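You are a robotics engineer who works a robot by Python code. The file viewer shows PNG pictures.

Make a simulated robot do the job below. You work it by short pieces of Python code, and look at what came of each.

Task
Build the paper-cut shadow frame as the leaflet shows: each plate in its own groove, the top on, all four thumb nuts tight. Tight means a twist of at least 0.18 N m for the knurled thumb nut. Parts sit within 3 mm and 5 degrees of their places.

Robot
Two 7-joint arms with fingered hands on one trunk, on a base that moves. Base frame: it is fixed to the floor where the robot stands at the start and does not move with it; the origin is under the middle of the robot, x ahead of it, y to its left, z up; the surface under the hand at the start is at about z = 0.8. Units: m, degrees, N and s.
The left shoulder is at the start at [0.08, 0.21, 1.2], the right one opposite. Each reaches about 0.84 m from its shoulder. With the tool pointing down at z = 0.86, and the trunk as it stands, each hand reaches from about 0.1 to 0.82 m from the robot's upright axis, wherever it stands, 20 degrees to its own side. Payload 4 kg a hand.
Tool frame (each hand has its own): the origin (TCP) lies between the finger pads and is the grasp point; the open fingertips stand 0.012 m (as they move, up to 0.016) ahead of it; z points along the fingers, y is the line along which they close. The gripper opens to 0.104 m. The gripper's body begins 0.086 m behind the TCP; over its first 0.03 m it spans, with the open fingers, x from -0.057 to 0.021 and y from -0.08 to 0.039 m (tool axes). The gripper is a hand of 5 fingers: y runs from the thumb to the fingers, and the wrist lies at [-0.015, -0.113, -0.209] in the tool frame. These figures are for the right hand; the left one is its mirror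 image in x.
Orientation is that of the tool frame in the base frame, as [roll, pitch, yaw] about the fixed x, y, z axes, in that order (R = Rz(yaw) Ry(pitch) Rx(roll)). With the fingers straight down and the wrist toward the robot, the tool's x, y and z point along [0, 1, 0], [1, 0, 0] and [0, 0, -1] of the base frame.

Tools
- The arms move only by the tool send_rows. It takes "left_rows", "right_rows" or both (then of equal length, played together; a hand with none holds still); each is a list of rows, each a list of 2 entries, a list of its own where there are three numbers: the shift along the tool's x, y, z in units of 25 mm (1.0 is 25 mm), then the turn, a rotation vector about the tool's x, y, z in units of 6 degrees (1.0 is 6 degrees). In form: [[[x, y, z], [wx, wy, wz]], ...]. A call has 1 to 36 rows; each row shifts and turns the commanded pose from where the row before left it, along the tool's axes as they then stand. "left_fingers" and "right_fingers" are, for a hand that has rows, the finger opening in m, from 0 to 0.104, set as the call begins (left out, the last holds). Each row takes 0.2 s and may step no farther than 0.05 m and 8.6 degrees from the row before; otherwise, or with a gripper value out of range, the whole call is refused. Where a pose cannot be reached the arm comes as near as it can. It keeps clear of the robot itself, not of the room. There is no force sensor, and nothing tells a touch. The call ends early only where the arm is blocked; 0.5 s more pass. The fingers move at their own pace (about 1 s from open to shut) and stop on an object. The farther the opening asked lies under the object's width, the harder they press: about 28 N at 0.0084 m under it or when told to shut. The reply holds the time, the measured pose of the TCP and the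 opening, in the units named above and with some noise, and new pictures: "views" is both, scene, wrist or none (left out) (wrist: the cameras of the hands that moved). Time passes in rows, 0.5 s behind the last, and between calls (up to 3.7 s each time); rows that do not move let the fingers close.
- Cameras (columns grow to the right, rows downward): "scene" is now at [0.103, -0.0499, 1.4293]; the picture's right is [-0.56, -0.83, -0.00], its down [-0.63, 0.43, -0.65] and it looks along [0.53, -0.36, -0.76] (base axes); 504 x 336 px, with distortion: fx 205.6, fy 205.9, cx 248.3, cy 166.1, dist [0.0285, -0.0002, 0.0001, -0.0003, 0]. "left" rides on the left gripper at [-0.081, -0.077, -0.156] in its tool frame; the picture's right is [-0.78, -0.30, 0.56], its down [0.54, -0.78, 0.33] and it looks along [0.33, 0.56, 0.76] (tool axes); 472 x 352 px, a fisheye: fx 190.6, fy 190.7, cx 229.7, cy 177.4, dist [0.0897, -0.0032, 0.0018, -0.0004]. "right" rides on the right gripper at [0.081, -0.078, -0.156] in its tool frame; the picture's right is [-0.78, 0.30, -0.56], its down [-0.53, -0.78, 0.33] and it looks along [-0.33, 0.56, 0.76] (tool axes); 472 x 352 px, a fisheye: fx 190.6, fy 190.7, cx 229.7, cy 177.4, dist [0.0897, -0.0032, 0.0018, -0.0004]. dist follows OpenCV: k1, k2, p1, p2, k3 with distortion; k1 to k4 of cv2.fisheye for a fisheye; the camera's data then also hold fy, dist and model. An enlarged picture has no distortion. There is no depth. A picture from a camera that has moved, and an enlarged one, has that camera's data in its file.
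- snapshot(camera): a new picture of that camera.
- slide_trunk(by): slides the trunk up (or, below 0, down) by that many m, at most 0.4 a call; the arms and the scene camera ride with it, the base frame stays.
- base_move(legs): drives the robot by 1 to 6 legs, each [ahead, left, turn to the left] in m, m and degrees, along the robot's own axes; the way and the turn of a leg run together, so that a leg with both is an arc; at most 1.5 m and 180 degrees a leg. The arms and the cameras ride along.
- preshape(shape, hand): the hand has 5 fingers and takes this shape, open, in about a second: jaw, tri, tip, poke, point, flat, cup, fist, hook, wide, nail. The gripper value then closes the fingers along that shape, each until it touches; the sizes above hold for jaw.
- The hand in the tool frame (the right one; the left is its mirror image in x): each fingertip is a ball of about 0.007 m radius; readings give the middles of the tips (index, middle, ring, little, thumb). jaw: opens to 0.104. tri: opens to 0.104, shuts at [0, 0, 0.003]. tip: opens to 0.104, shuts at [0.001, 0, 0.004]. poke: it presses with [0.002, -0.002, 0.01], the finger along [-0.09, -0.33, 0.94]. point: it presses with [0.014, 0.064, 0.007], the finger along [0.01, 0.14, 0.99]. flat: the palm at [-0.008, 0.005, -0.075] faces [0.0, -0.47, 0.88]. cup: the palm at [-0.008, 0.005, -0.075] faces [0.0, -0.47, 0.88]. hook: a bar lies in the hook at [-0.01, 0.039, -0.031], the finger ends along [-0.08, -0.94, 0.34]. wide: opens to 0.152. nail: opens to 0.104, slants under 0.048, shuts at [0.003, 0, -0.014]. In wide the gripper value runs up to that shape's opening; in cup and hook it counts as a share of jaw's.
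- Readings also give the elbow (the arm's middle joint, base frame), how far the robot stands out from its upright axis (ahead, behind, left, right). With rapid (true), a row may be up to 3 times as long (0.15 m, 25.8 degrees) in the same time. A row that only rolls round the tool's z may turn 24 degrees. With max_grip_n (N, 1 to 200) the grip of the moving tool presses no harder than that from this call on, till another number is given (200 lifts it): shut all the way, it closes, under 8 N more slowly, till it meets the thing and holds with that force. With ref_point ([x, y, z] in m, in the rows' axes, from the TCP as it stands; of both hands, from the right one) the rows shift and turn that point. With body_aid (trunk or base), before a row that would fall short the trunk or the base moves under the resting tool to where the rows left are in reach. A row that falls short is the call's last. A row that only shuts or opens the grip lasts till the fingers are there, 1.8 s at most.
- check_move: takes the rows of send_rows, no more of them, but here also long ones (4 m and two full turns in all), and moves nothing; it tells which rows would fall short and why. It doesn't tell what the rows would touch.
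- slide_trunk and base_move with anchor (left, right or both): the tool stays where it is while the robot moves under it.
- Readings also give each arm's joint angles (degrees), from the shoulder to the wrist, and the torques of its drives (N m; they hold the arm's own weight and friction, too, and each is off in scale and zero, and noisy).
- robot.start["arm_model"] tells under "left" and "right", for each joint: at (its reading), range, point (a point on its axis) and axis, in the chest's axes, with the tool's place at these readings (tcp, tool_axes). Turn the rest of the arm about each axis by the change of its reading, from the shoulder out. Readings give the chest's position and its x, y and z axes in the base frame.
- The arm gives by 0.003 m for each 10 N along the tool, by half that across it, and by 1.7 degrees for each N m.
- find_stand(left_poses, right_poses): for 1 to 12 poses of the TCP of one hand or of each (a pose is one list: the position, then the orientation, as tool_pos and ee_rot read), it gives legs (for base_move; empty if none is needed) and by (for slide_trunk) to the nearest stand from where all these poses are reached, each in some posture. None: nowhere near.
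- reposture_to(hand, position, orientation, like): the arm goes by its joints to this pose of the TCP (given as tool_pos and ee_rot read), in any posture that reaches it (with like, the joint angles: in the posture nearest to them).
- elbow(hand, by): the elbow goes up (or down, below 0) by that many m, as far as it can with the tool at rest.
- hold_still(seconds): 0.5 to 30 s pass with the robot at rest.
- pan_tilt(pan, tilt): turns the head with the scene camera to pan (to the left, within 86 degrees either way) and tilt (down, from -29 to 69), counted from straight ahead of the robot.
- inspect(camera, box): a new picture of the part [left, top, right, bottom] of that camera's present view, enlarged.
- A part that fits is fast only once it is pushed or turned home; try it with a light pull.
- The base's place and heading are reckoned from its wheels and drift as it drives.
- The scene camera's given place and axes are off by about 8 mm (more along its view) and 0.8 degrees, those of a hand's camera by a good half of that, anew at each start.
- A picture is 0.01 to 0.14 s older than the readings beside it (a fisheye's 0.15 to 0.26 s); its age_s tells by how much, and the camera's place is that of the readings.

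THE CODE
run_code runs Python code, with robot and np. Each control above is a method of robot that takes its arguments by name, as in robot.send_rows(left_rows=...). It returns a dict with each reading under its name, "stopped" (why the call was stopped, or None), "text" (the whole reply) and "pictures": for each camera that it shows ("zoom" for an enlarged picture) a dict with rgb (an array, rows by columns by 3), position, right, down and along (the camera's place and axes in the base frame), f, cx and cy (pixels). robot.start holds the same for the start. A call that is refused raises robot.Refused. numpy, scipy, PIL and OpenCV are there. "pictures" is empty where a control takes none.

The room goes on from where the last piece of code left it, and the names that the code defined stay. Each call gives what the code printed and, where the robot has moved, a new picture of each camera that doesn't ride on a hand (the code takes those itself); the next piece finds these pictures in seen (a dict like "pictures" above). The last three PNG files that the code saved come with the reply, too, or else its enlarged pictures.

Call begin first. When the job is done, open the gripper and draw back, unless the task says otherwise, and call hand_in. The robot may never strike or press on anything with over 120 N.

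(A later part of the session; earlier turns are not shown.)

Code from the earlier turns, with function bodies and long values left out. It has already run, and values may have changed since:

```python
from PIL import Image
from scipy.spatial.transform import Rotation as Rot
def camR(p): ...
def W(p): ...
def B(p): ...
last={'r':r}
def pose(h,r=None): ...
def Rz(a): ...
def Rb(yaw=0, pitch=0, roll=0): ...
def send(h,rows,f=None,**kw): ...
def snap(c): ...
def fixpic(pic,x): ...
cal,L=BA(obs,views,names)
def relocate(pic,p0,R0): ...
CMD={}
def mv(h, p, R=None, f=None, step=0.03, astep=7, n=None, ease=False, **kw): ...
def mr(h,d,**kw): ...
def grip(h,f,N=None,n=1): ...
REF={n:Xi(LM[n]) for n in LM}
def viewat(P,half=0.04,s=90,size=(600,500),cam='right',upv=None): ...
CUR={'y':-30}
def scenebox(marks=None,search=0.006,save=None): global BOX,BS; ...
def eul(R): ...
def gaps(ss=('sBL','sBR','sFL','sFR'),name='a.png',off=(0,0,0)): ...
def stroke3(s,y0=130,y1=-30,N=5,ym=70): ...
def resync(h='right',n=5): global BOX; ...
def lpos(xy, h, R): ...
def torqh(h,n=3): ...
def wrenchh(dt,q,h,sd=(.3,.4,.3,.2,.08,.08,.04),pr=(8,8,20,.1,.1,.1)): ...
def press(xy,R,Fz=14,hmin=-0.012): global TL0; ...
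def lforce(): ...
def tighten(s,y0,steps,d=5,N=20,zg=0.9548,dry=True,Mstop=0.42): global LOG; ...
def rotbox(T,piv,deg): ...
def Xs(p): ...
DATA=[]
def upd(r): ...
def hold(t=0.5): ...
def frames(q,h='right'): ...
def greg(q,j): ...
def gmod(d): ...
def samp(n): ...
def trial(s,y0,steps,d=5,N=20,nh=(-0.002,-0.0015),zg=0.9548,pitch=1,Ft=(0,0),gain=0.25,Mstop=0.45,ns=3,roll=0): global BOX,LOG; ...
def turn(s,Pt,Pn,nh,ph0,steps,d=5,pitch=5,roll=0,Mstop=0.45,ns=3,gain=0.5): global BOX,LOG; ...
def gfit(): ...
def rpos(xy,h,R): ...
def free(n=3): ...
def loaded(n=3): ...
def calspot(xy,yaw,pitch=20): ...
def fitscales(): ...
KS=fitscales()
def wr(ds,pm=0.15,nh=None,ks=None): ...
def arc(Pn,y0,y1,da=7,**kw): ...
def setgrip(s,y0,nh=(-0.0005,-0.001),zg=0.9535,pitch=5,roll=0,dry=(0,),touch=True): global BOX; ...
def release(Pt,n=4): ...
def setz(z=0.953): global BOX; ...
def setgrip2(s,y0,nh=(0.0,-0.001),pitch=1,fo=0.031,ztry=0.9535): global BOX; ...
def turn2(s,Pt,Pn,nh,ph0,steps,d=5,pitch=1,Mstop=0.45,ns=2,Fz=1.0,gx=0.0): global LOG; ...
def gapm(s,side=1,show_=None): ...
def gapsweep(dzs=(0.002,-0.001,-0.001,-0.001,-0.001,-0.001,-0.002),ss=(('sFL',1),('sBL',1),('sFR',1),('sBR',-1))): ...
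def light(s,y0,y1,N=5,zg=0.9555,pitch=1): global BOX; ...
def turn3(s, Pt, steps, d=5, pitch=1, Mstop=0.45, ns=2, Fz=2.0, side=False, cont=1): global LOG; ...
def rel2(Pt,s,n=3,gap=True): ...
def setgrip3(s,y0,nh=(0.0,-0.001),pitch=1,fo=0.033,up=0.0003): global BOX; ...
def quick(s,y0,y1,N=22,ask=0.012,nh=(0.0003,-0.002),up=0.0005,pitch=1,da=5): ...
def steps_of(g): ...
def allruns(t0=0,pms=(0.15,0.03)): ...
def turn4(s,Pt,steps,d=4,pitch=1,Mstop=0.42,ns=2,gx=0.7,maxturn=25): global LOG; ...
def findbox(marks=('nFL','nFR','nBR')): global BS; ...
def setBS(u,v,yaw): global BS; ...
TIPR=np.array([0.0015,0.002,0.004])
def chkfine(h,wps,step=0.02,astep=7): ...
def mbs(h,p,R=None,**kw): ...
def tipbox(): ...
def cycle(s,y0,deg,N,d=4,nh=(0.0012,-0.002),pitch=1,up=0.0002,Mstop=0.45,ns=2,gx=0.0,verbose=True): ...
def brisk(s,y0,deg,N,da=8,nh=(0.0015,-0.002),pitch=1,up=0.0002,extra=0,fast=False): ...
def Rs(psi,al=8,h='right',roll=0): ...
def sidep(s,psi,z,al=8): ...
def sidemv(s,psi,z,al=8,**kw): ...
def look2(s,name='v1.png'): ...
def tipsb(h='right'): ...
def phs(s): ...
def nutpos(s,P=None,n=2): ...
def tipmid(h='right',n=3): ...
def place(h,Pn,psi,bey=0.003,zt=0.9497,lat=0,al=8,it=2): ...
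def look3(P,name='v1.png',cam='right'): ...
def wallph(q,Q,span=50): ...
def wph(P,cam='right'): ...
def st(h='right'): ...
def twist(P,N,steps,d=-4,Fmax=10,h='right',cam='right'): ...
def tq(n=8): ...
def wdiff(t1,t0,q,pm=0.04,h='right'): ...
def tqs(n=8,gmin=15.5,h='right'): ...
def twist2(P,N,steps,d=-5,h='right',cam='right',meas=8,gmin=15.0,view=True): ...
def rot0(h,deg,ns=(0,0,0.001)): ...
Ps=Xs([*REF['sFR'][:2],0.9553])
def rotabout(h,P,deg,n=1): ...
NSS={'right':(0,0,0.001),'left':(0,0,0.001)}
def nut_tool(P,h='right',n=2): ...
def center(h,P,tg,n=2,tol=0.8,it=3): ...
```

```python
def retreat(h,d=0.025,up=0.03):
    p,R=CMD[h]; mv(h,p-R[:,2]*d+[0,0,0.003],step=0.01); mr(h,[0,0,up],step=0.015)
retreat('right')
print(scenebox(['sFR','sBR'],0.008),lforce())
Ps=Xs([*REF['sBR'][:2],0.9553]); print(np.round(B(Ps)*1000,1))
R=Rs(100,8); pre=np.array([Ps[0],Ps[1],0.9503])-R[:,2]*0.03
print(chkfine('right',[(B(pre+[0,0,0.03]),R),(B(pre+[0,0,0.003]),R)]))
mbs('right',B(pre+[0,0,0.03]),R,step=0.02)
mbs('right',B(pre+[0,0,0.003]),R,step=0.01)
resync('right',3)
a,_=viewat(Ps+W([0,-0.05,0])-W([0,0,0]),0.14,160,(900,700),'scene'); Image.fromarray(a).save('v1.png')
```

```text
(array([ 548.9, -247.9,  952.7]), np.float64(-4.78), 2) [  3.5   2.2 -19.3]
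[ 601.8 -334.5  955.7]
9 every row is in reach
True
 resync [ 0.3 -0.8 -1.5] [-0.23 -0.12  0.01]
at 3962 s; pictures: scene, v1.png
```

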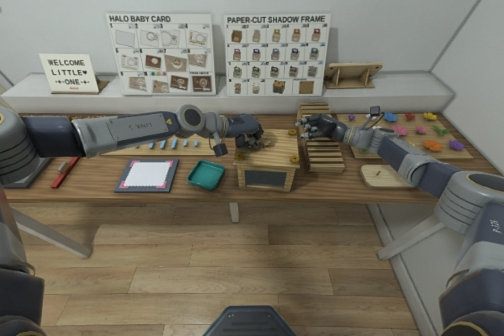

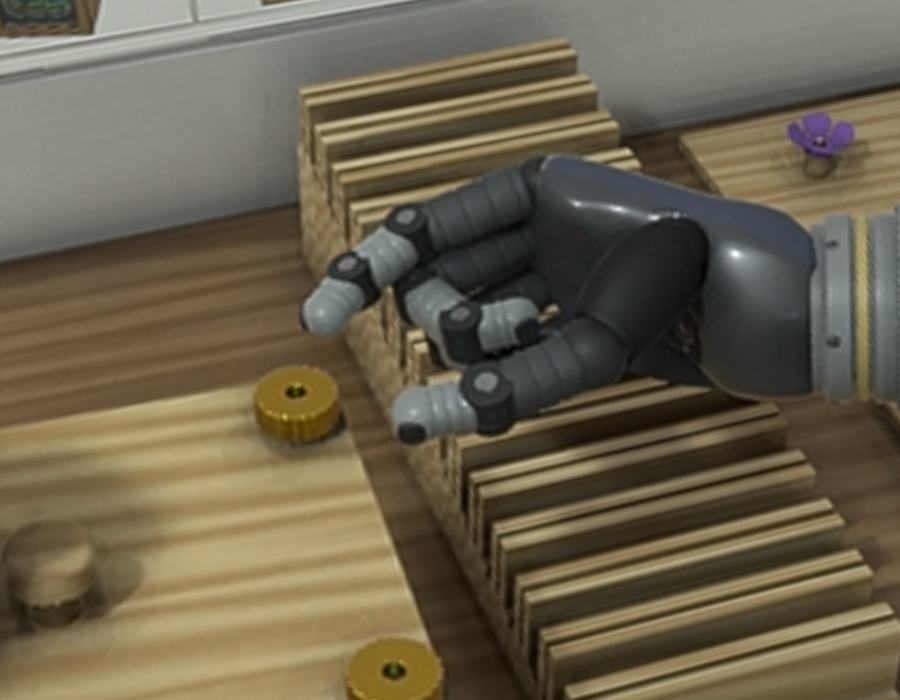

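```python
tf,q=tqs(2,0)
mbs('right',B(np.array([Ps[0],Ps[1],0.9503+0.002])-R[:,2]*0.004),R,step=0.006)
rot0('right',4); rot0('right',-4); CUR['psi']=100
center('right',Ps,(0.9,2.0,4.6))
t,q=tqs(2,0); print(wdiff(t,tf,q),np.round(B(tipmid(n=2)-Ps)*1000,1))
look3(Ps)
```

```text
nut in tool [-1.6  0.   4.7] err [-1.9 -0.6 -2.5]
  nut in tool [-0.1 -1.   2.9] err [-2.6 -2.3 -0.8]
  nut in tool [-0.   1.7  4.7] err [-0.3 -0.1 -0.9]
(array([-1.17,  0.67, -1.03, -0.  , -0.04, -0.15]), np.float64(0.185), np.float64(7.4)) [-4.7 -1.7 -5.1]
at 3974 s; pictures: scene, v1.png
```

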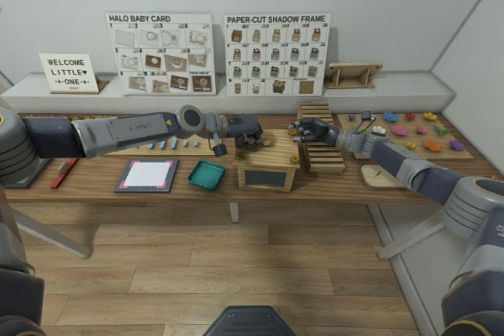

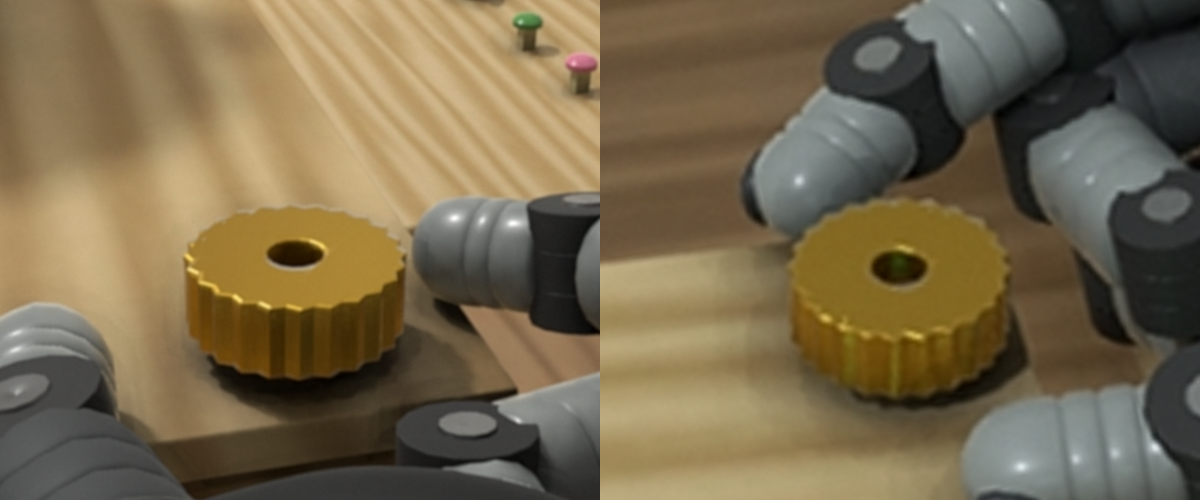

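```python
r=robot.inspect(camera='right',box=[200,120,300,220]); print([k for k in r.keys()]); print({k:v for k,v in r['pictures']['zoom'].items() if k!='rgb'})
r2=robot.snapshot(camera='right'); print({k:v for k,v in r2['pictures']['right'].items() if k!='rgb'})
r=robot.inspect(camera='right',box=[200,120,300,220]); print({k:v for k,v in r['pictures']['zoom'].items() if k!='rgb'})
```

```text
['stopped', 'text', '4.48 times; it has an f, cx and cy of its own', 'pictures']
{'position': array([ 0.3027, -0.6704,  1.0519]), 'right': array([ 0.133 , -0.7117, -0.6898]), 'down': array([-0.6918,  0.4317, -0.5789]), 'along': array([ 0.7098,  0.5542, -0.4349]), 'f': 853.9, 'cx': 137.4, 'cy': 271.9, 'age_s': 0.255}
{'position': array([ 0.3027, -0.6704,  1.0519]), 'right': array([ 0.133 , -0.7117, -0.6898]), 'down': array([-0.6918,  0.4317, -0.5789]), 'along': array([ 0.7098,  0.5542, -0.4349]), 'f': 190.6, 'cx': 229.7, 'cy': 177.4, 'fy': 190.7, 'dist': array([ 0.0897, -0.0032,  0.0018, -0.0004]), 'model': 'fisheye', 'age_s': 0.255}
{'position': array([ 0.3027, -0.6704,  1.0519]), 'right': array([ 0.133 , -0.7117, -0.6898]), 'down': array([-0.6918,  0.4317, -0.5789]), 'along': array([ 0.7098,  0.5542, -0.4349]), 'f': 853.9, 'cx': 137.4, 'cy': 271.9, 'age_s': 0.255}
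at 3974 s; pictures: 11293_zoom.png, 11295_zoom.png
```

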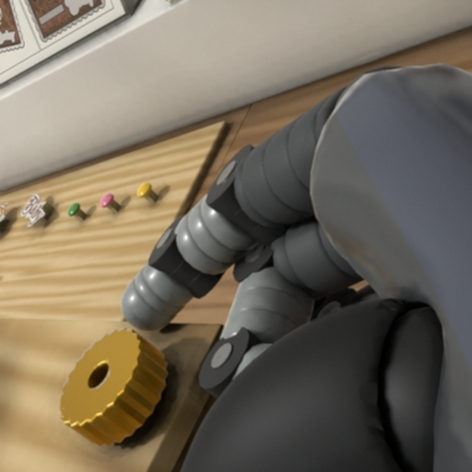

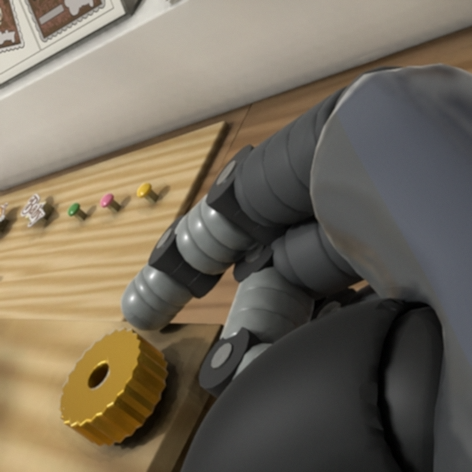

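```python
print(cal)
def nut_tool(P,h='right',n=3):
    dz=[]
    for i in range(n):
        hold(); DATA[-1]['bad']=True; dz.append(pose(h)[0][2]-CMD[h][0][2])
    P=P.copy(); P[2]-=np.mean(dz)
    ph,amp,a0,Q,q,sc=wph(P,h); p,R=CMD[h]
    return np.round(R.T@(Q-np.array([0,0,0.0048])-p)*1000,1)
TGT={'right':(0.65,1.0,3.0)}
center('right',Ps,TGT['right'])
print(np.round(B(tipmid(n=2)-Ps)*1000,1))
look3(Ps)
```

```text
{'right': array([ 0.0012,  0.0036,  0.0003, -0.0148,  0.0012, -0.0079]), 'scene': array([ 0.0069, -0.0045,  0.0091, -0.0051, -0.0037,  0.0121])}
  nut in tool [1.1 4.3 7.7] err [ 2.4  5.2 -0.2]
  nut in tool [1.6 0.7 1.6] err [-0.1 -1.3  1.1]
  nut in tool [0.7 1.1 1.7] err [ 0.3 -1.2  0.2]
[-2.4  1.5 -4.6]
at 3981 s; pictures: scene, v1.png
```

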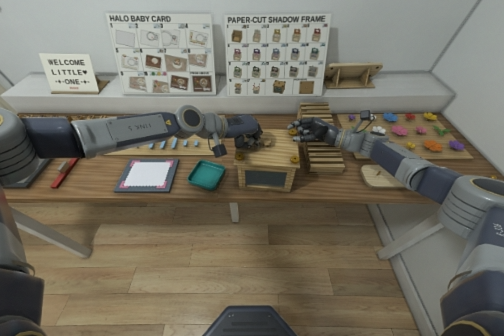

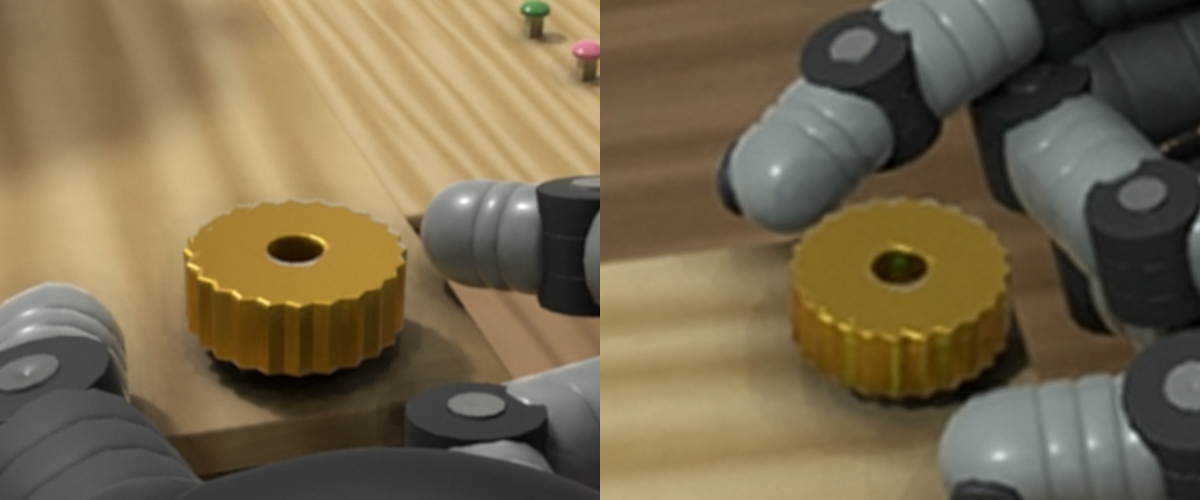

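```python
TGT={'right':(0.8,-0.1,3.0)}
rot0('right',4); rot0('right',-4)
center('right',Ps,TGT['right'],tol=0.9)
print(np.round(B(tipmid(n=2)-Ps)*1000,1))
look3(Ps)
twist2(Ps,15,6,gmin=15,meas=8)
```

```text
nut in tool [1.4 1.8 2.5] err [ 1.9 -0.1  0.7]
  nut in tool [0.3 1.3 4.9] err [ 1.1  2.  -0.8]
  nut in tool [0.9 0.3 3.8] err [ 0.3  0.9 -0. ]
[-1.1  3.2 -5.7]
open abs 10.0
 psi 100 nut 0.6 (0.6) amp 0.073 gap 19.9 tips [[0.8, 14.7, 4.8], [0.5, -19.1, 2.9]] dQ [-0.2  0.2]
 psi 95 nut 0.6 (-0.0) amp 0.058 gap 20.0 tips [[1.0, 14.8, 3.8], [0.5, -19.2, 3.0]] dQ [ 0.3 -0.2]
 psi 90 nut 0.7 (0.1) amp 0.060 gap 20.0 tips [[1.0, 14.8, 3.8], [0.5, -19.2, 3.0]] dQ [ 0.2 -1.3]
 psi 85 nut 0.4 (-0.3) amp 0.069 gap 16.5 tips [[1.0, 13.9, 4.4], [1.2, -16.5, 1.7]] dQ [ 0.3 -2.9]
!! off [-0.8  6.1 -0.3] 0.5 None
 psi 80 nut 0.2 (-0.2) amp 0.065 gap 15.8 tips [[1.0, 13.9, 4.4], [1.8, -15.8, 2.1]] dQ [ 1.3 -2.9]
!! off [-1.2  6.6 -0.5] 0.8 None
 psi 75 nut -2.1 (-2.4) amp 0.059 gap 15.8 tips [[1.0, 13.9, 4.4], [1.8, -15.8, 2.1]] dQ [ 1.  -3.8]
!! off [-0.8  7.  -0.5] 0.7 None
 psi 70 nut -1.4 (0.7) amp 0.066 gap 15.8 tips [[1.0, 13.9, 4.4], [1.8, -15.8, 2.1]] dQ [ 0.3 -5.2]
released: nut 0.6 abs 10.6 [ 0.2 -0.5]
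held-open (array([-1.76, -5.98,  2.3 ,  0.  , -0.  , -0.09]), np.float64(0.089), np.float64(0.7))
at 4003 s; pictures: scene, v1.png, v2.png
```

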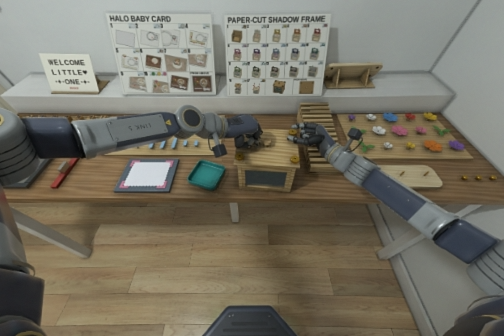

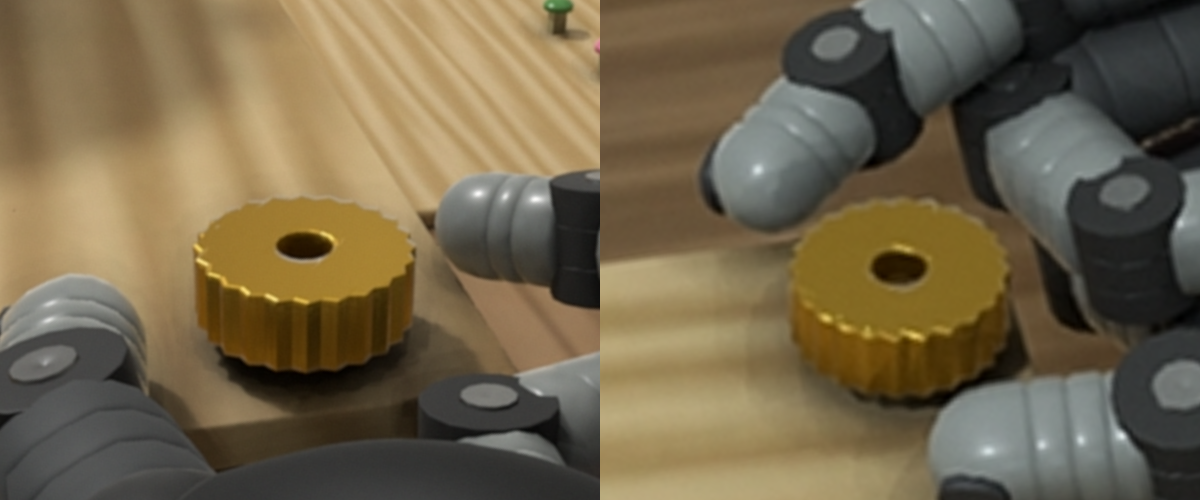

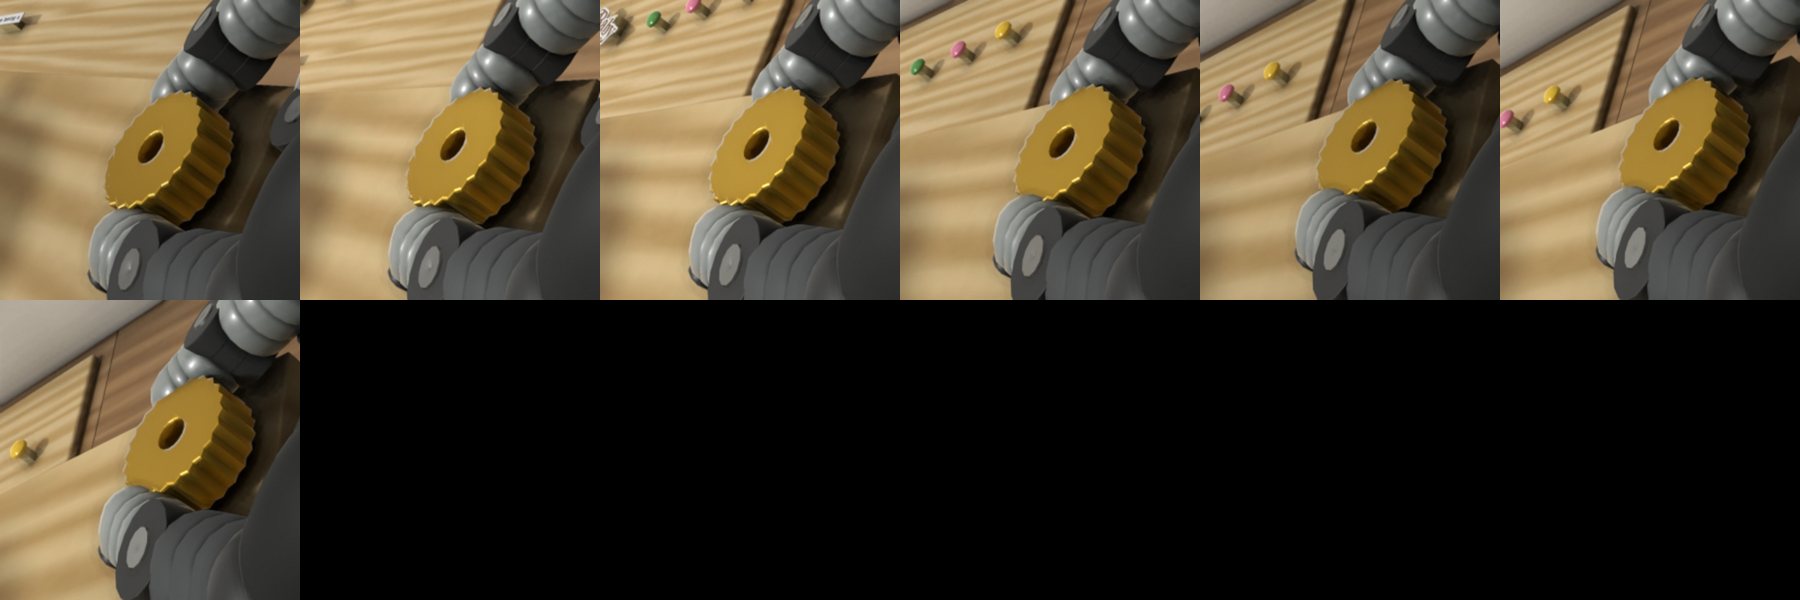

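```python
def absph(P,cam='right'):
    ph,amp,a0,Q,q,sc=wph(P,cam); return (ph+a0)%15
def fast(h,N,deg,n,rapid=False,pre=5):
    p,R=CMD[h]; ns=np.array(NSS[h]); P=p+R@ns; rows=[]; p0,R0=p,R
    for i in range(1,n+1):
        Rz_=Rz(deg*i/n); p1,R1=P+Rz_@(p-P),Rz_@R
        rows.append([list(R0.T@(p1-p0)/0.025),list(np.degrees(Rot.from_matrix(R0.T@R1).as_rotvec())/6)]); p0,R0=p1,R1
    grip(h,0.0,N,pre); g0,ft0=st(h)
    if g0<15 or np.abs(ft0[:,0]).max()>4:
        grip(h,0.042,N,4); print(' bad grip',round(g0,1),np.round(ft0,1).tolist()); return False
    try:
        send(h,rows,None,**(dict(rapid=True) if rapid else {})); CMD[h]=(p0,R0); CUR['psi']+=deg; g,ft=st(h)
    finally: grip(h,0.042,N,4)
    print(' gap %.1f -> %.1f'%(g0,g),np.round(ft0,1).tolist(),np.round(ft,1).tolist()); return True
rot0('right',34); rot0('right',-4); resync('right',3)
center('right',Ps,(0.8,-0.1,3.5),tol=0.9)
a0=absph(Ps); fast('right',16,-24,1,True); a1=absph(Ps)
rot0('right',28); rot0('right',-4); print(a0,a1,absph(Ps))
print(scenebox(['sFR','sBR'],0.008),lforce())
```

```text
resync [-0.1  0.1 -0.3] [0.13 0.11 0.09]
  nut in tool [ 1.2 -2.   2.8] err [-1.8 -1.   0.5]
  nut in tool [1.1 0.2 3.6] err [0.3 0.2 0.3]
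 gap 19.1 -> 17.2 [[-0.7, 16.5, 2.8], [-0.6, -16.6, 2.7]] [[0.3, 16.5, 3.5], [0.4, -14.7, 2.7]]
10.160598405396172 10.321019917627297 9.404258247796292
(array([ 549. , -247.8,  952.7]), np.float64(-4.85), 2) [  2.2  -2.2 -15.2]
at 4018 s; pictures: scene, 11407_zoom.png, 11409_zoom.png, 11410_zoom.png
```

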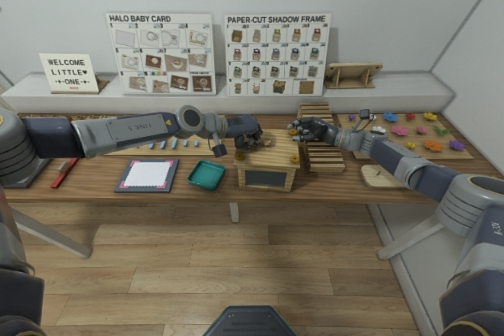

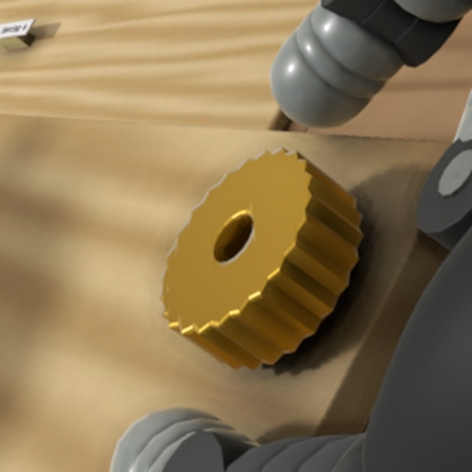

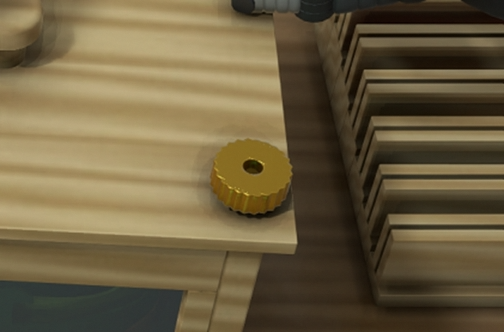

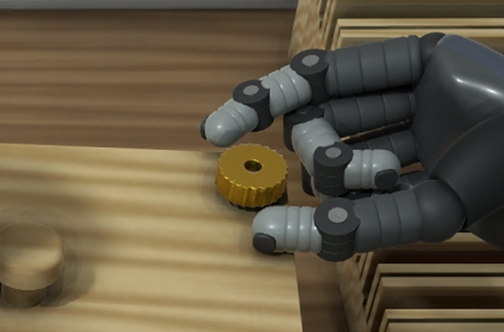

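```python
print(TIPR)
retreat('right',0.03,0.06)
mr('left',[0,0,0.02],step=0.004); mr('left',[0,0.03,0.08],step=0.02); resync('left',3)
print(scenebox(['sFR','sBR','sFL','sBL'],0.006))
print('L',np.round(B(CMD['left'][0]),3),'R',np.round(B(CMD['right'][0]),3))
for s,psis in (('sFL',(-40,-60,-80,-100,-120)),('sBL',(-60,-80,-100,-120))):
    P=Xs([*REF[s][:2],0.9505]); print(s,np.round(B(P)*1000,1))
```

```text
[0.0015 0.002  0.004 ]
 resync [ 0.   4.6 -0. ] [-0.2  -0.02 -0.1 ]
(array([ 548.2, -247.4,  953.5]), np.float64(-4.86), 4)
L [ 0.544 -0.18   1.042] R [ 0.607 -0.367  1.018]
sFL [ 495.5 -160.8  951.5]
sBL [ 614.9 -170.9  951.6]
at 4026 s; pictures: scene, 11423_zoom.png, 11424_zoom.png, 11425_zoom.png
```

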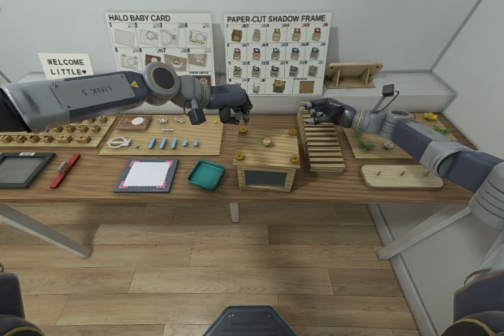

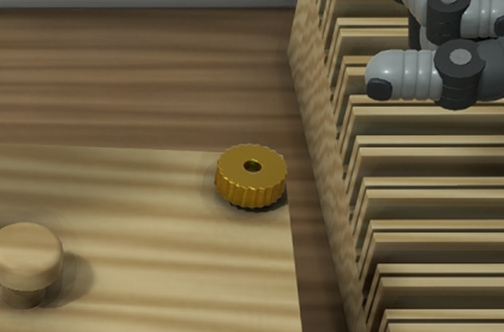

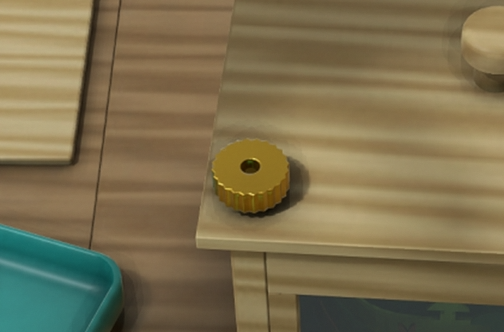

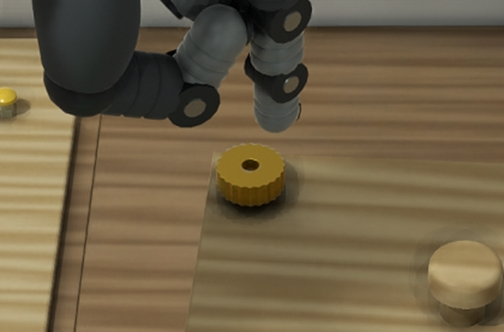

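```python
upd(robot.preshape(shape='tip',hand='left')); grip('left',0.045,12,3)
PFL=Xs([*REF['sFL'][:2],0.9553]); PFL[2]=0.9555; PBL=Xs([*REF['sBL'][:2],0.9553]); PBL[2]=0.9555
R=Rs(-55,8,'left'); pre=np.array([PFL[0],PFL[1],1.02])-R[:,2]*0.05
ok=chkfine('left',[(B(pre),R)])
if ok:
    mbs('left',B(pre),R,step=0.02)
    for P,ps in ((PFL,(-30,-50,-70,-90,-110)),(PBL,(-55,-70,-90,-110))):
        chkfine('left',[(B(np.array([P[0],P[1],0.9505])),Rs(p_,8,'left')) for p_ in ps],step=0.04,astep=8)
print(last['r']['left_joint angles'],last['r'].get('left_elbow'))
```

```text
16 every row is in reach
16 every row is in reach
13 every row is in reach
[69.6, 41.3, -107.4, 120.8, -24.5, -40.2, 147.5] [0.1692, 0.1716, 0.9595]
at 4032 s; pictures: scene
```

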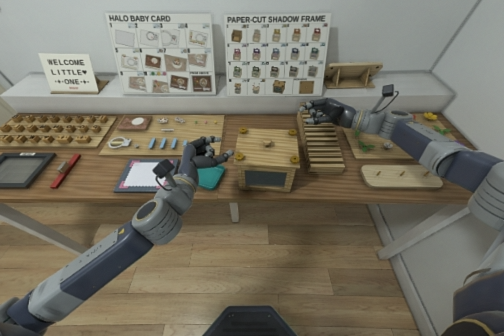

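```python
RPR=Rb(62,22)
def rpos2(xy,h,R):
    p=Xs([xy[0],xy[1],0.949]); p[2]=0.949+h; return p-R@TIPR
up=B(CMD['right'][0]); up[2]=1.08
tgt=B(rpos2((0,-0.036),0.08,RPR))
ok=chkfine('right',[(up,CMD['right'][1]),(tgt,RPR),(B(rpos2((0,-0.036),0,RPR)),RPR)],step=0.03)
if ok:
    mbs('right',up,step=0.02); upd(robot.preshape(shape='poke',hand='right'))
    mbs('right',tgt,RPR,step=0.02); resync('right',3)
    mbs('right',B(rpos2((0,-0.036),0.012,RPR)),RPR,step=0.015)
    print(last['r']['right_fingertips'])
    P=Xs([0,-0.02,0.95]); a,_=viewat(P,0.08,110,(700,600),'scene'); b,_=viewat(P,0.08,140,(700,600),'left'); Image.fromarray(np.hstack([a,b])).save('v1.png')
```

```text
19 every row is in reach
 resync [-0.3  0.8  1.6] [-0.09  0.06  0.23]
[[0.004, -0.0003, 0.0022], [-0.0087, -0.0032, -0.0473], [-0.0253, -0.0063, -0.0548], [-0.0372, -0.0086, -0.062], [0.0071, -0.0033, -0.0412]]
Traceback (most recent call last):
  File "code261", line 12, in <module>
    P=Xs([0,-0.02,0.95]); a,_=viewat(P,0.08,110,(700,600),'scene'); b,_=viewat(P,0.08,140,(700,600),'left'); Image.fromarray(np.hstack([a,b])).save('v1.png')
                                                                        ~~~~~~^^^^^^^^^^^^^^^^^^^^^^^^^^^^^
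  File "code81", line 12, in viewat
    full=cp(snap(cam),cam); z=cp(zat(cam,full,P,s),cam); v=vcam(full['position'],P,half,size[0],size[1],(0,0,1) if upv is None else upv); return render(v,[z]),v
  File "code33", line 24, in cp
    return fixpic(pic,cal[cam])
                      ~~~^^^^^
KeyError: 'left'
at 4043 s; pictures: scene, 11443_zoom.png
```

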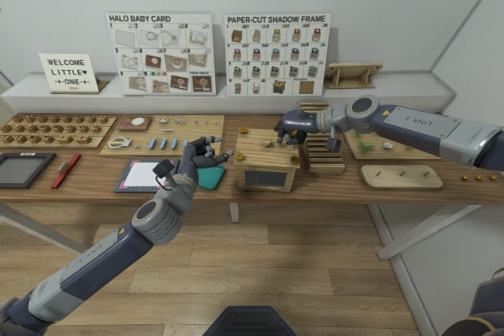

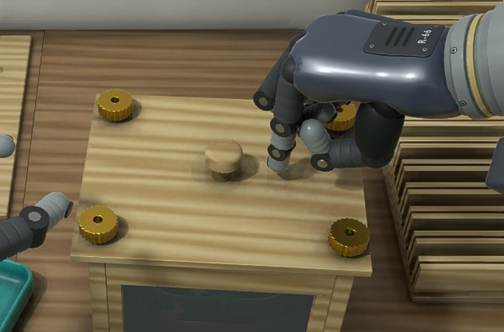

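```python
ms=[];rs_=[]
for i in range(3):
    hold(); DATA[-1]['bad']=True; pic=snap('left'); p,R=pose('left'); ms.append(R.T@(pic['position']-p)); rs_.append(R.T@camR(pic))
PTCL=np.mean(ms,0); U_,_,V_=np.linalg.svd(np.mean(rs_,0)); RTCL=U_@V_; print(np.round(ms,4),np.round(RTCL.T,3))
cal['left']=np.zeros(6)
def cp(pic,cam):
    if cam=='right': pic=relocate(pic,*CMD['right'])
    if cam=='left':
        p0,R0=CMD['left']; pic=dict(pic); pic['position']=p0+R0@PTCL; pic['right'],pic['down'],pic['along']=(R0@RTCL).T
    return fixpic(pic,cal[cam])
def pressR(xy,R,Fz=16,hmin=-0.014):
    global TR0
    mv('right',rpos2(xy,0.006,R),R,step=0.006); hold(); TR0,q=torqh('right',3)
    for h in np.arange(0.001,hmin-1e-6,-0.002):
        mv('right',rpos2(xy,h,R),R,step=0.002); t,q=torqh('right',2); w=wrenchh((t-TR0)/KS,q,'right')
        print(' h %.0f'%(h*1000),'F',np.round(w[:3],1),'tip',np.round(np.array(last['r']['right_fingertips'][0])*1000,1))
        if -w[2]>Fz: break
    return h
def rforce():
    t,q=torqh('right',2); return np.round(wrenchh((t-TR0)/KS,q,'right')[:3],1)
n0=len(DATA)
pressR((0,-0.036),RPR,17)
for d in DATA[n0:]: d['bad']=True
print(scenebox(['sFL','sBL'],0.006))
```

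```text
[[-0.0819 -0.0776 -0.1533]
 [-0.0819 -0.0776 -0.1533]
 [-0.0819 -0.0776 -0.1533]] [[-0.775 -0.296  0.558]
 [ 0.535 -0.778  0.331]
 [ 0.336  0.555  0.761]]
 h 1 F [-0.1  0.  -0.7] tip [1.8 1.3 2.6]
 h -1 F [ 0.2 -0.4 -3.6] tip [1.9 1.7 3.7]
 h -3 F [ 0.5  1.5 -5.8] tip [ 2.5 -0.6  3. ]
 h -5 F [ 0.8  0.3 -9.1] tip [2.4 0.  2.9]
!! off [-2.1 -1.9  7.8] 0.4 None
 h -7 F [  1.3   1.6 -13.4] tip [2.3 0.2 3.7]
!! off [-1.8 -1.7  9.4] 0.5 None
 h -9 F [  2.5   1.2 -16.9] tip [2.3 0.2 3.7]
!! off [-1.  -0.5 10.4] 0.6 None
 h -11 F [  2.2   1.  -20.2] tip [2.3 0.2 3.7]
(array([ 548.6, -247.3,  953. ]), np.float64(-4.88), 2)
at 4060 s; pictures: scene, 11479_zoom.png, 11480_zoom.png
```

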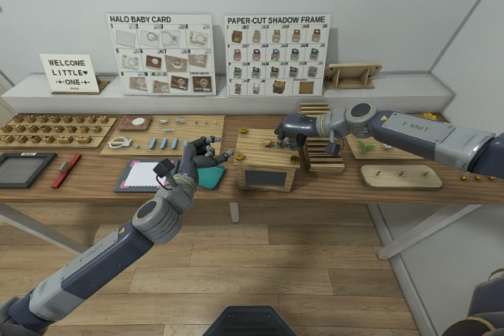

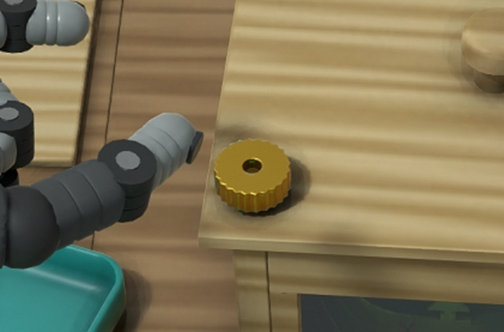

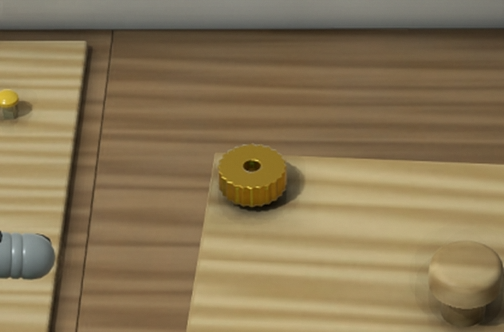

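```python
PFL=Xs([*REF['sFL'][:2],0.9553]); PFL[2]=0.9555; PBL=Xs([*REF['sBL'][:2],0.9553]); PBL[2]=0.9555
R=Rs(-56,8,'left'); CUR['psi']=-56
mbs('left',B(np.array([PFL[0],PFL[1],0.975])-R[:,2]*0.035),R,step=0.015); resync('left',3)
mbs('left',B(np.array([PFL[0],PFL[1],0.953])-R[:,2]*0.030),R,step=0.008)
mbs('left',B(np.array([PFL[0],PFL[1],0.953])-R[:,2]*0.004),R,step=0.008)
rot0('left',-4)
print(np.round(B(tipmid('left',3)-PFL)*1000,1))
def look4(P,name='v1.png'):
    a,_=viewat(P,0.035,90,(600,500),'left')
    b,_=viewat(P,0.035,70,(600,500),'scene')
    Image.fromarray(np.hstack([a[:,::-1],b])).save(name)
look4(PFL); print(nut_tool(PFL,'left'),last['r']['left_fingertips'])
```

```text
resync [-1.7 -1.3 -1.6] [-0.01 -0.33 -0.06]
[ 1.7 -0.7 -3.3]
[0.9 2.3 7.9] [[0.0, 0.0298, 0.0028], [0.0082, -0.0035, -0.0469], [0.0258, -0.0079, -0.0553], [0.037, -0.0083, -0.06], [0.0001, -0.0291, 0.0036]]
at 4070 s; pictures: scene, v1.png
```

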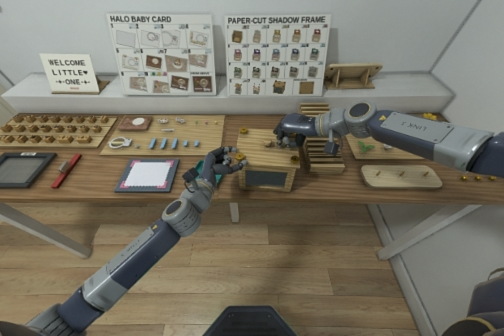

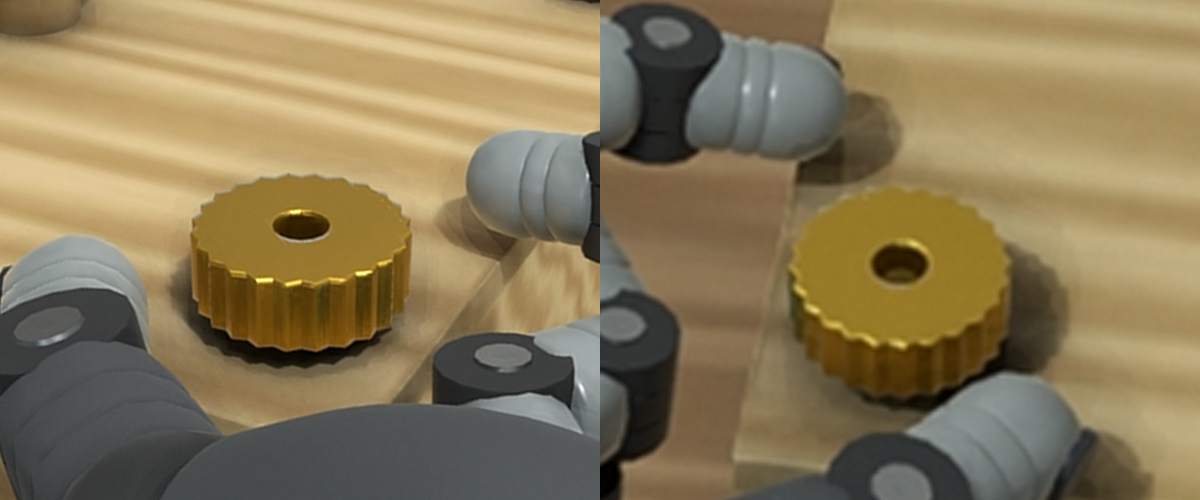

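```python
R=CMD['left'][1]
mv('left',CMD['left'][0]-R[:,1]*0.002,R,f=0.036,step=0.002); hold()
t0,q=torqh('left',3)
for i in range(5):
    mr('left',[0,0,-0.001],step=0.002); t,q=torqh('left',2); w=wrenchh(t-t0,q,'left')
    print(i,np.round(w[:3],1),np.round(B(pose('left')[0]+pose('left')[1]@[0,0,0.0034]-PFL)*1000,1),np.round(np.array(last['r']['left_fingertips'])[[0,4]]*1000,1).tolist())
    if w[2]<-1.5: break
look4(PFL)
```

```text
0 [ 0.5 -0.1 -0.3] [-0.4 -1.3 -3. ] [[-0.1, 25.8, 4.1], [-0.2, -25.2, 2.6]]
1 [ 0.8 -0.5  0.2] [-1.1 -1.7 -3.7] [[-0.1, 25.8, 4.1], [-0.2, -25.2, 2.6]]
2 [-1.6  1.1  0.6] [-2.4 -2.7 -4.6] [[-0.1, 25.8, 4.1], [-0.2, -25.2, 2.6]]
3 [-2.5  0.7 -1.6] [-2.  -1.5 -6.8] [[0.4, 25.7, 3.2], [-0.8, -26.6, 2.9]]
at 4079 s; pictures: scene, v1.png
```

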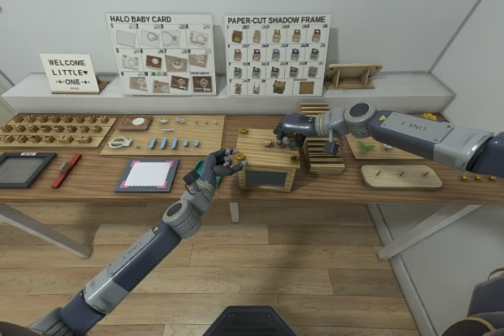

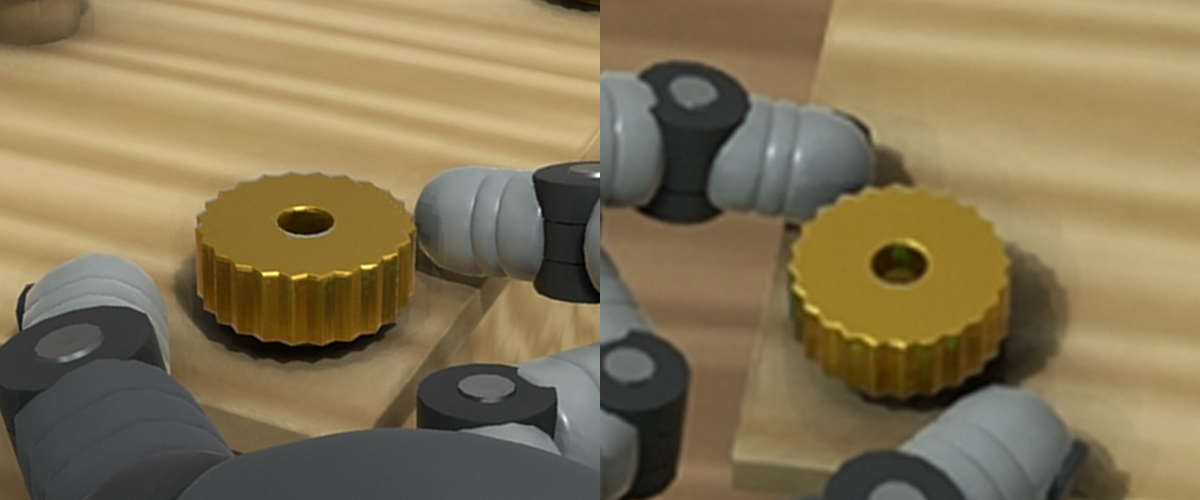

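```python
mr('left',[0,0,0.0013],step=0.002); grip('left',0.042,12,3); rot0('left',4); rot0('left',-4)
nt=nut_tool(PFL,'left'); print(nt,np.round(B(tipmid('left',2)-PFL)*1000,1)); look4(PFL)
_tqs=tqs
twist2(PFL,12,7,h='left',cam='left',meas=0)
```

```text
[-1.   5.1  8.4] [-0.7 -1.7 -5.1]
open abs 5.3
 psi -60 nut -0.1 (-0.1) amp 0.061 gap 19.7 tips [[-0.2, 16.7, 4.2], [0.2, -17.0, 3.4]] dQ [0.1 0.7]
 psi -65 nut -1.9 (-1.8) amp 0.067 gap 21.0 tips [[-0.2, 16.7, 4.2], [0.6, -18.3, 3.1]] dQ [-0.5  0. ]
 psi -70 nut -0.7 (1.2) amp 0.055 gap 21.2 tips [[0.1, 17.5, 3.0], [-0.7, -17.7, 3.7]] dQ [-0.6 -1.6]
 psi -75 nut -2.0 (-1.2) amp 0.057 gap 20.2 tips [[0.1, 17.5, 3.0], [-0.3, -16.7, 2.4]] dQ [-0.1 -2.9]
 psi -80 nut -3.4 (-1.4) amp 0.073 gap 20.2 tips [[0.1, 17.5, 3.0], [-0.3, -16.7, 2.4]] dQ [-0.9 -3.3]
 psi -85 nut -6.9 (-3.5) amp 0.077 gap 19.4 tips [[0.7, 16.7, 3.5], [-0.3, -16.7, 2.4]] dQ [-1.6 -3.8]
 psi -90 nut -10.7 (-3.8) amp 0.079 gap 20.0 tips [[0.7, 16.7, 3.5], [-0.4, -17.2, 1.4]] dQ [-2.3 -4.2]
 psi -95 nut -14.3 (-3.6) amp 0.079 gap 18.6 tips [[0.7, 16.7, 3.5], [-0.1, -15.9, 2.3]] dQ [-2.8 -4.3]
released: nut -12.8 abs 7.5 [-1.8 -2. ]
at 4093 s; pictures: scene, v1.png, v2.png
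```

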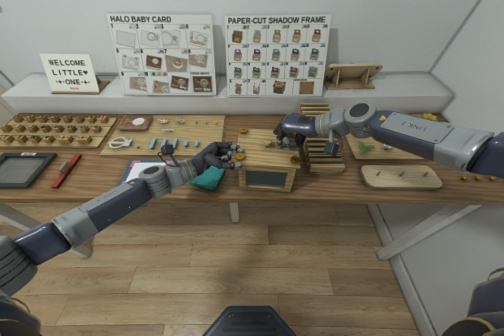

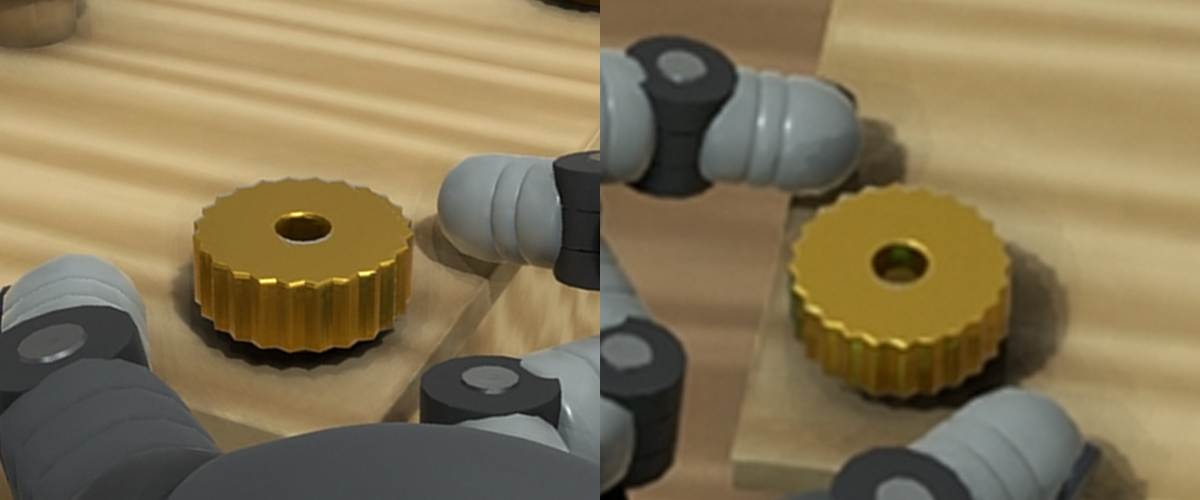

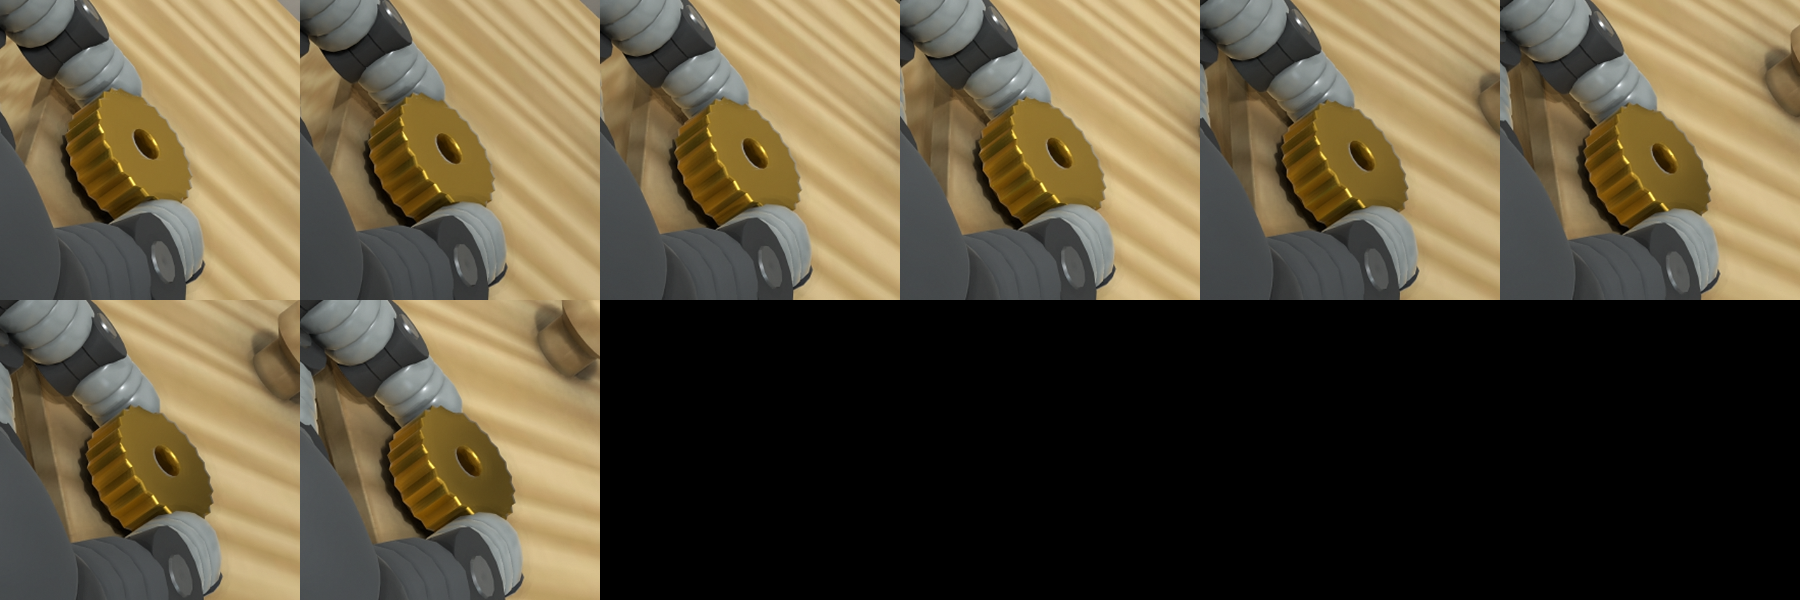

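```python
TGT['left']=(-1.0,5.1,7.7)
def stroke(h,P,psi0,N,steps,d=-5,meas=0,gmin=15,cen=True):
    rot0(h,psi0+4-CUR['psi']); rot0(h,-4)
    if cen: center(h,P,TGT[h],tol=0.9)
    return twist2(P,N,steps,d,h=h,cam=h,meas=meas,gmin=gmin,view=False)
stroke('left',PFL,-40,15,12,meas=8)
print(scenebox(['sFL','sBL'],0.006),rforce())
```

```text
nut in tool [-0.9  5.7  9.2] err [ 1.5 -0.5 -0.3]
  nut in tool [ 0.2 -1.1  0.2] err [-9.8  0.1 -0.1]
  nut in tool [-2.2  4.2  6.2] err [-1.6  0.2  1.4]
open abs 15.0
 psi -40 nut -0.7 (-0.7) amp 0.005 gap 18.4 tips [[-0.9, 21.2, 3.9], [-1.2, -11.1, 2.0]] dQ [-3.7  0.4]
 psi -45 nut -1.3 (-0.7) amp 0.009 gap 18.8 tips [[-0.5, 21.7, 3.6], [-1.2, -11.1, 2.0]] dQ [-4.1  0. ]
 psi -50 nut -3.8 (-2.5) amp 0.014 gap 19.2 tips [[-1.6, 21.1, 4.4], [-0.9, -12.0, 1.9]] dQ [-4.3 -0.8]
 psi -55 nut -4.5 (-0.7) amp 0.004 gap 16.0 tips [[-1.1, 19.1, 3.7], [0.1, -10.8, 2.4]] dQ [-4.  -0.8]
 psi -60 nut -8.5 (-3.9) amp 0.009 gap 16.7 tips [[-1.0, 20.8, 2.9], [-0.3, -9.9, 2.3]] dQ [-3.9 -0.5]
abort 14.41496084811661 [[-1.8, 18.6, 3.3], [-1.6, -9.8, 2.4]]
released: nut -7.0 abs 7.9 [-3.1  3.7]
(array([ 548.8, -247.4,  952.9]), np.float64(-4.89), 2) [ -3.6  -4.3 -20.4]
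at 4112 s; pictures: scene, 11606_zoom.png, 11608_zoom.png, 11609_zoom.png
```

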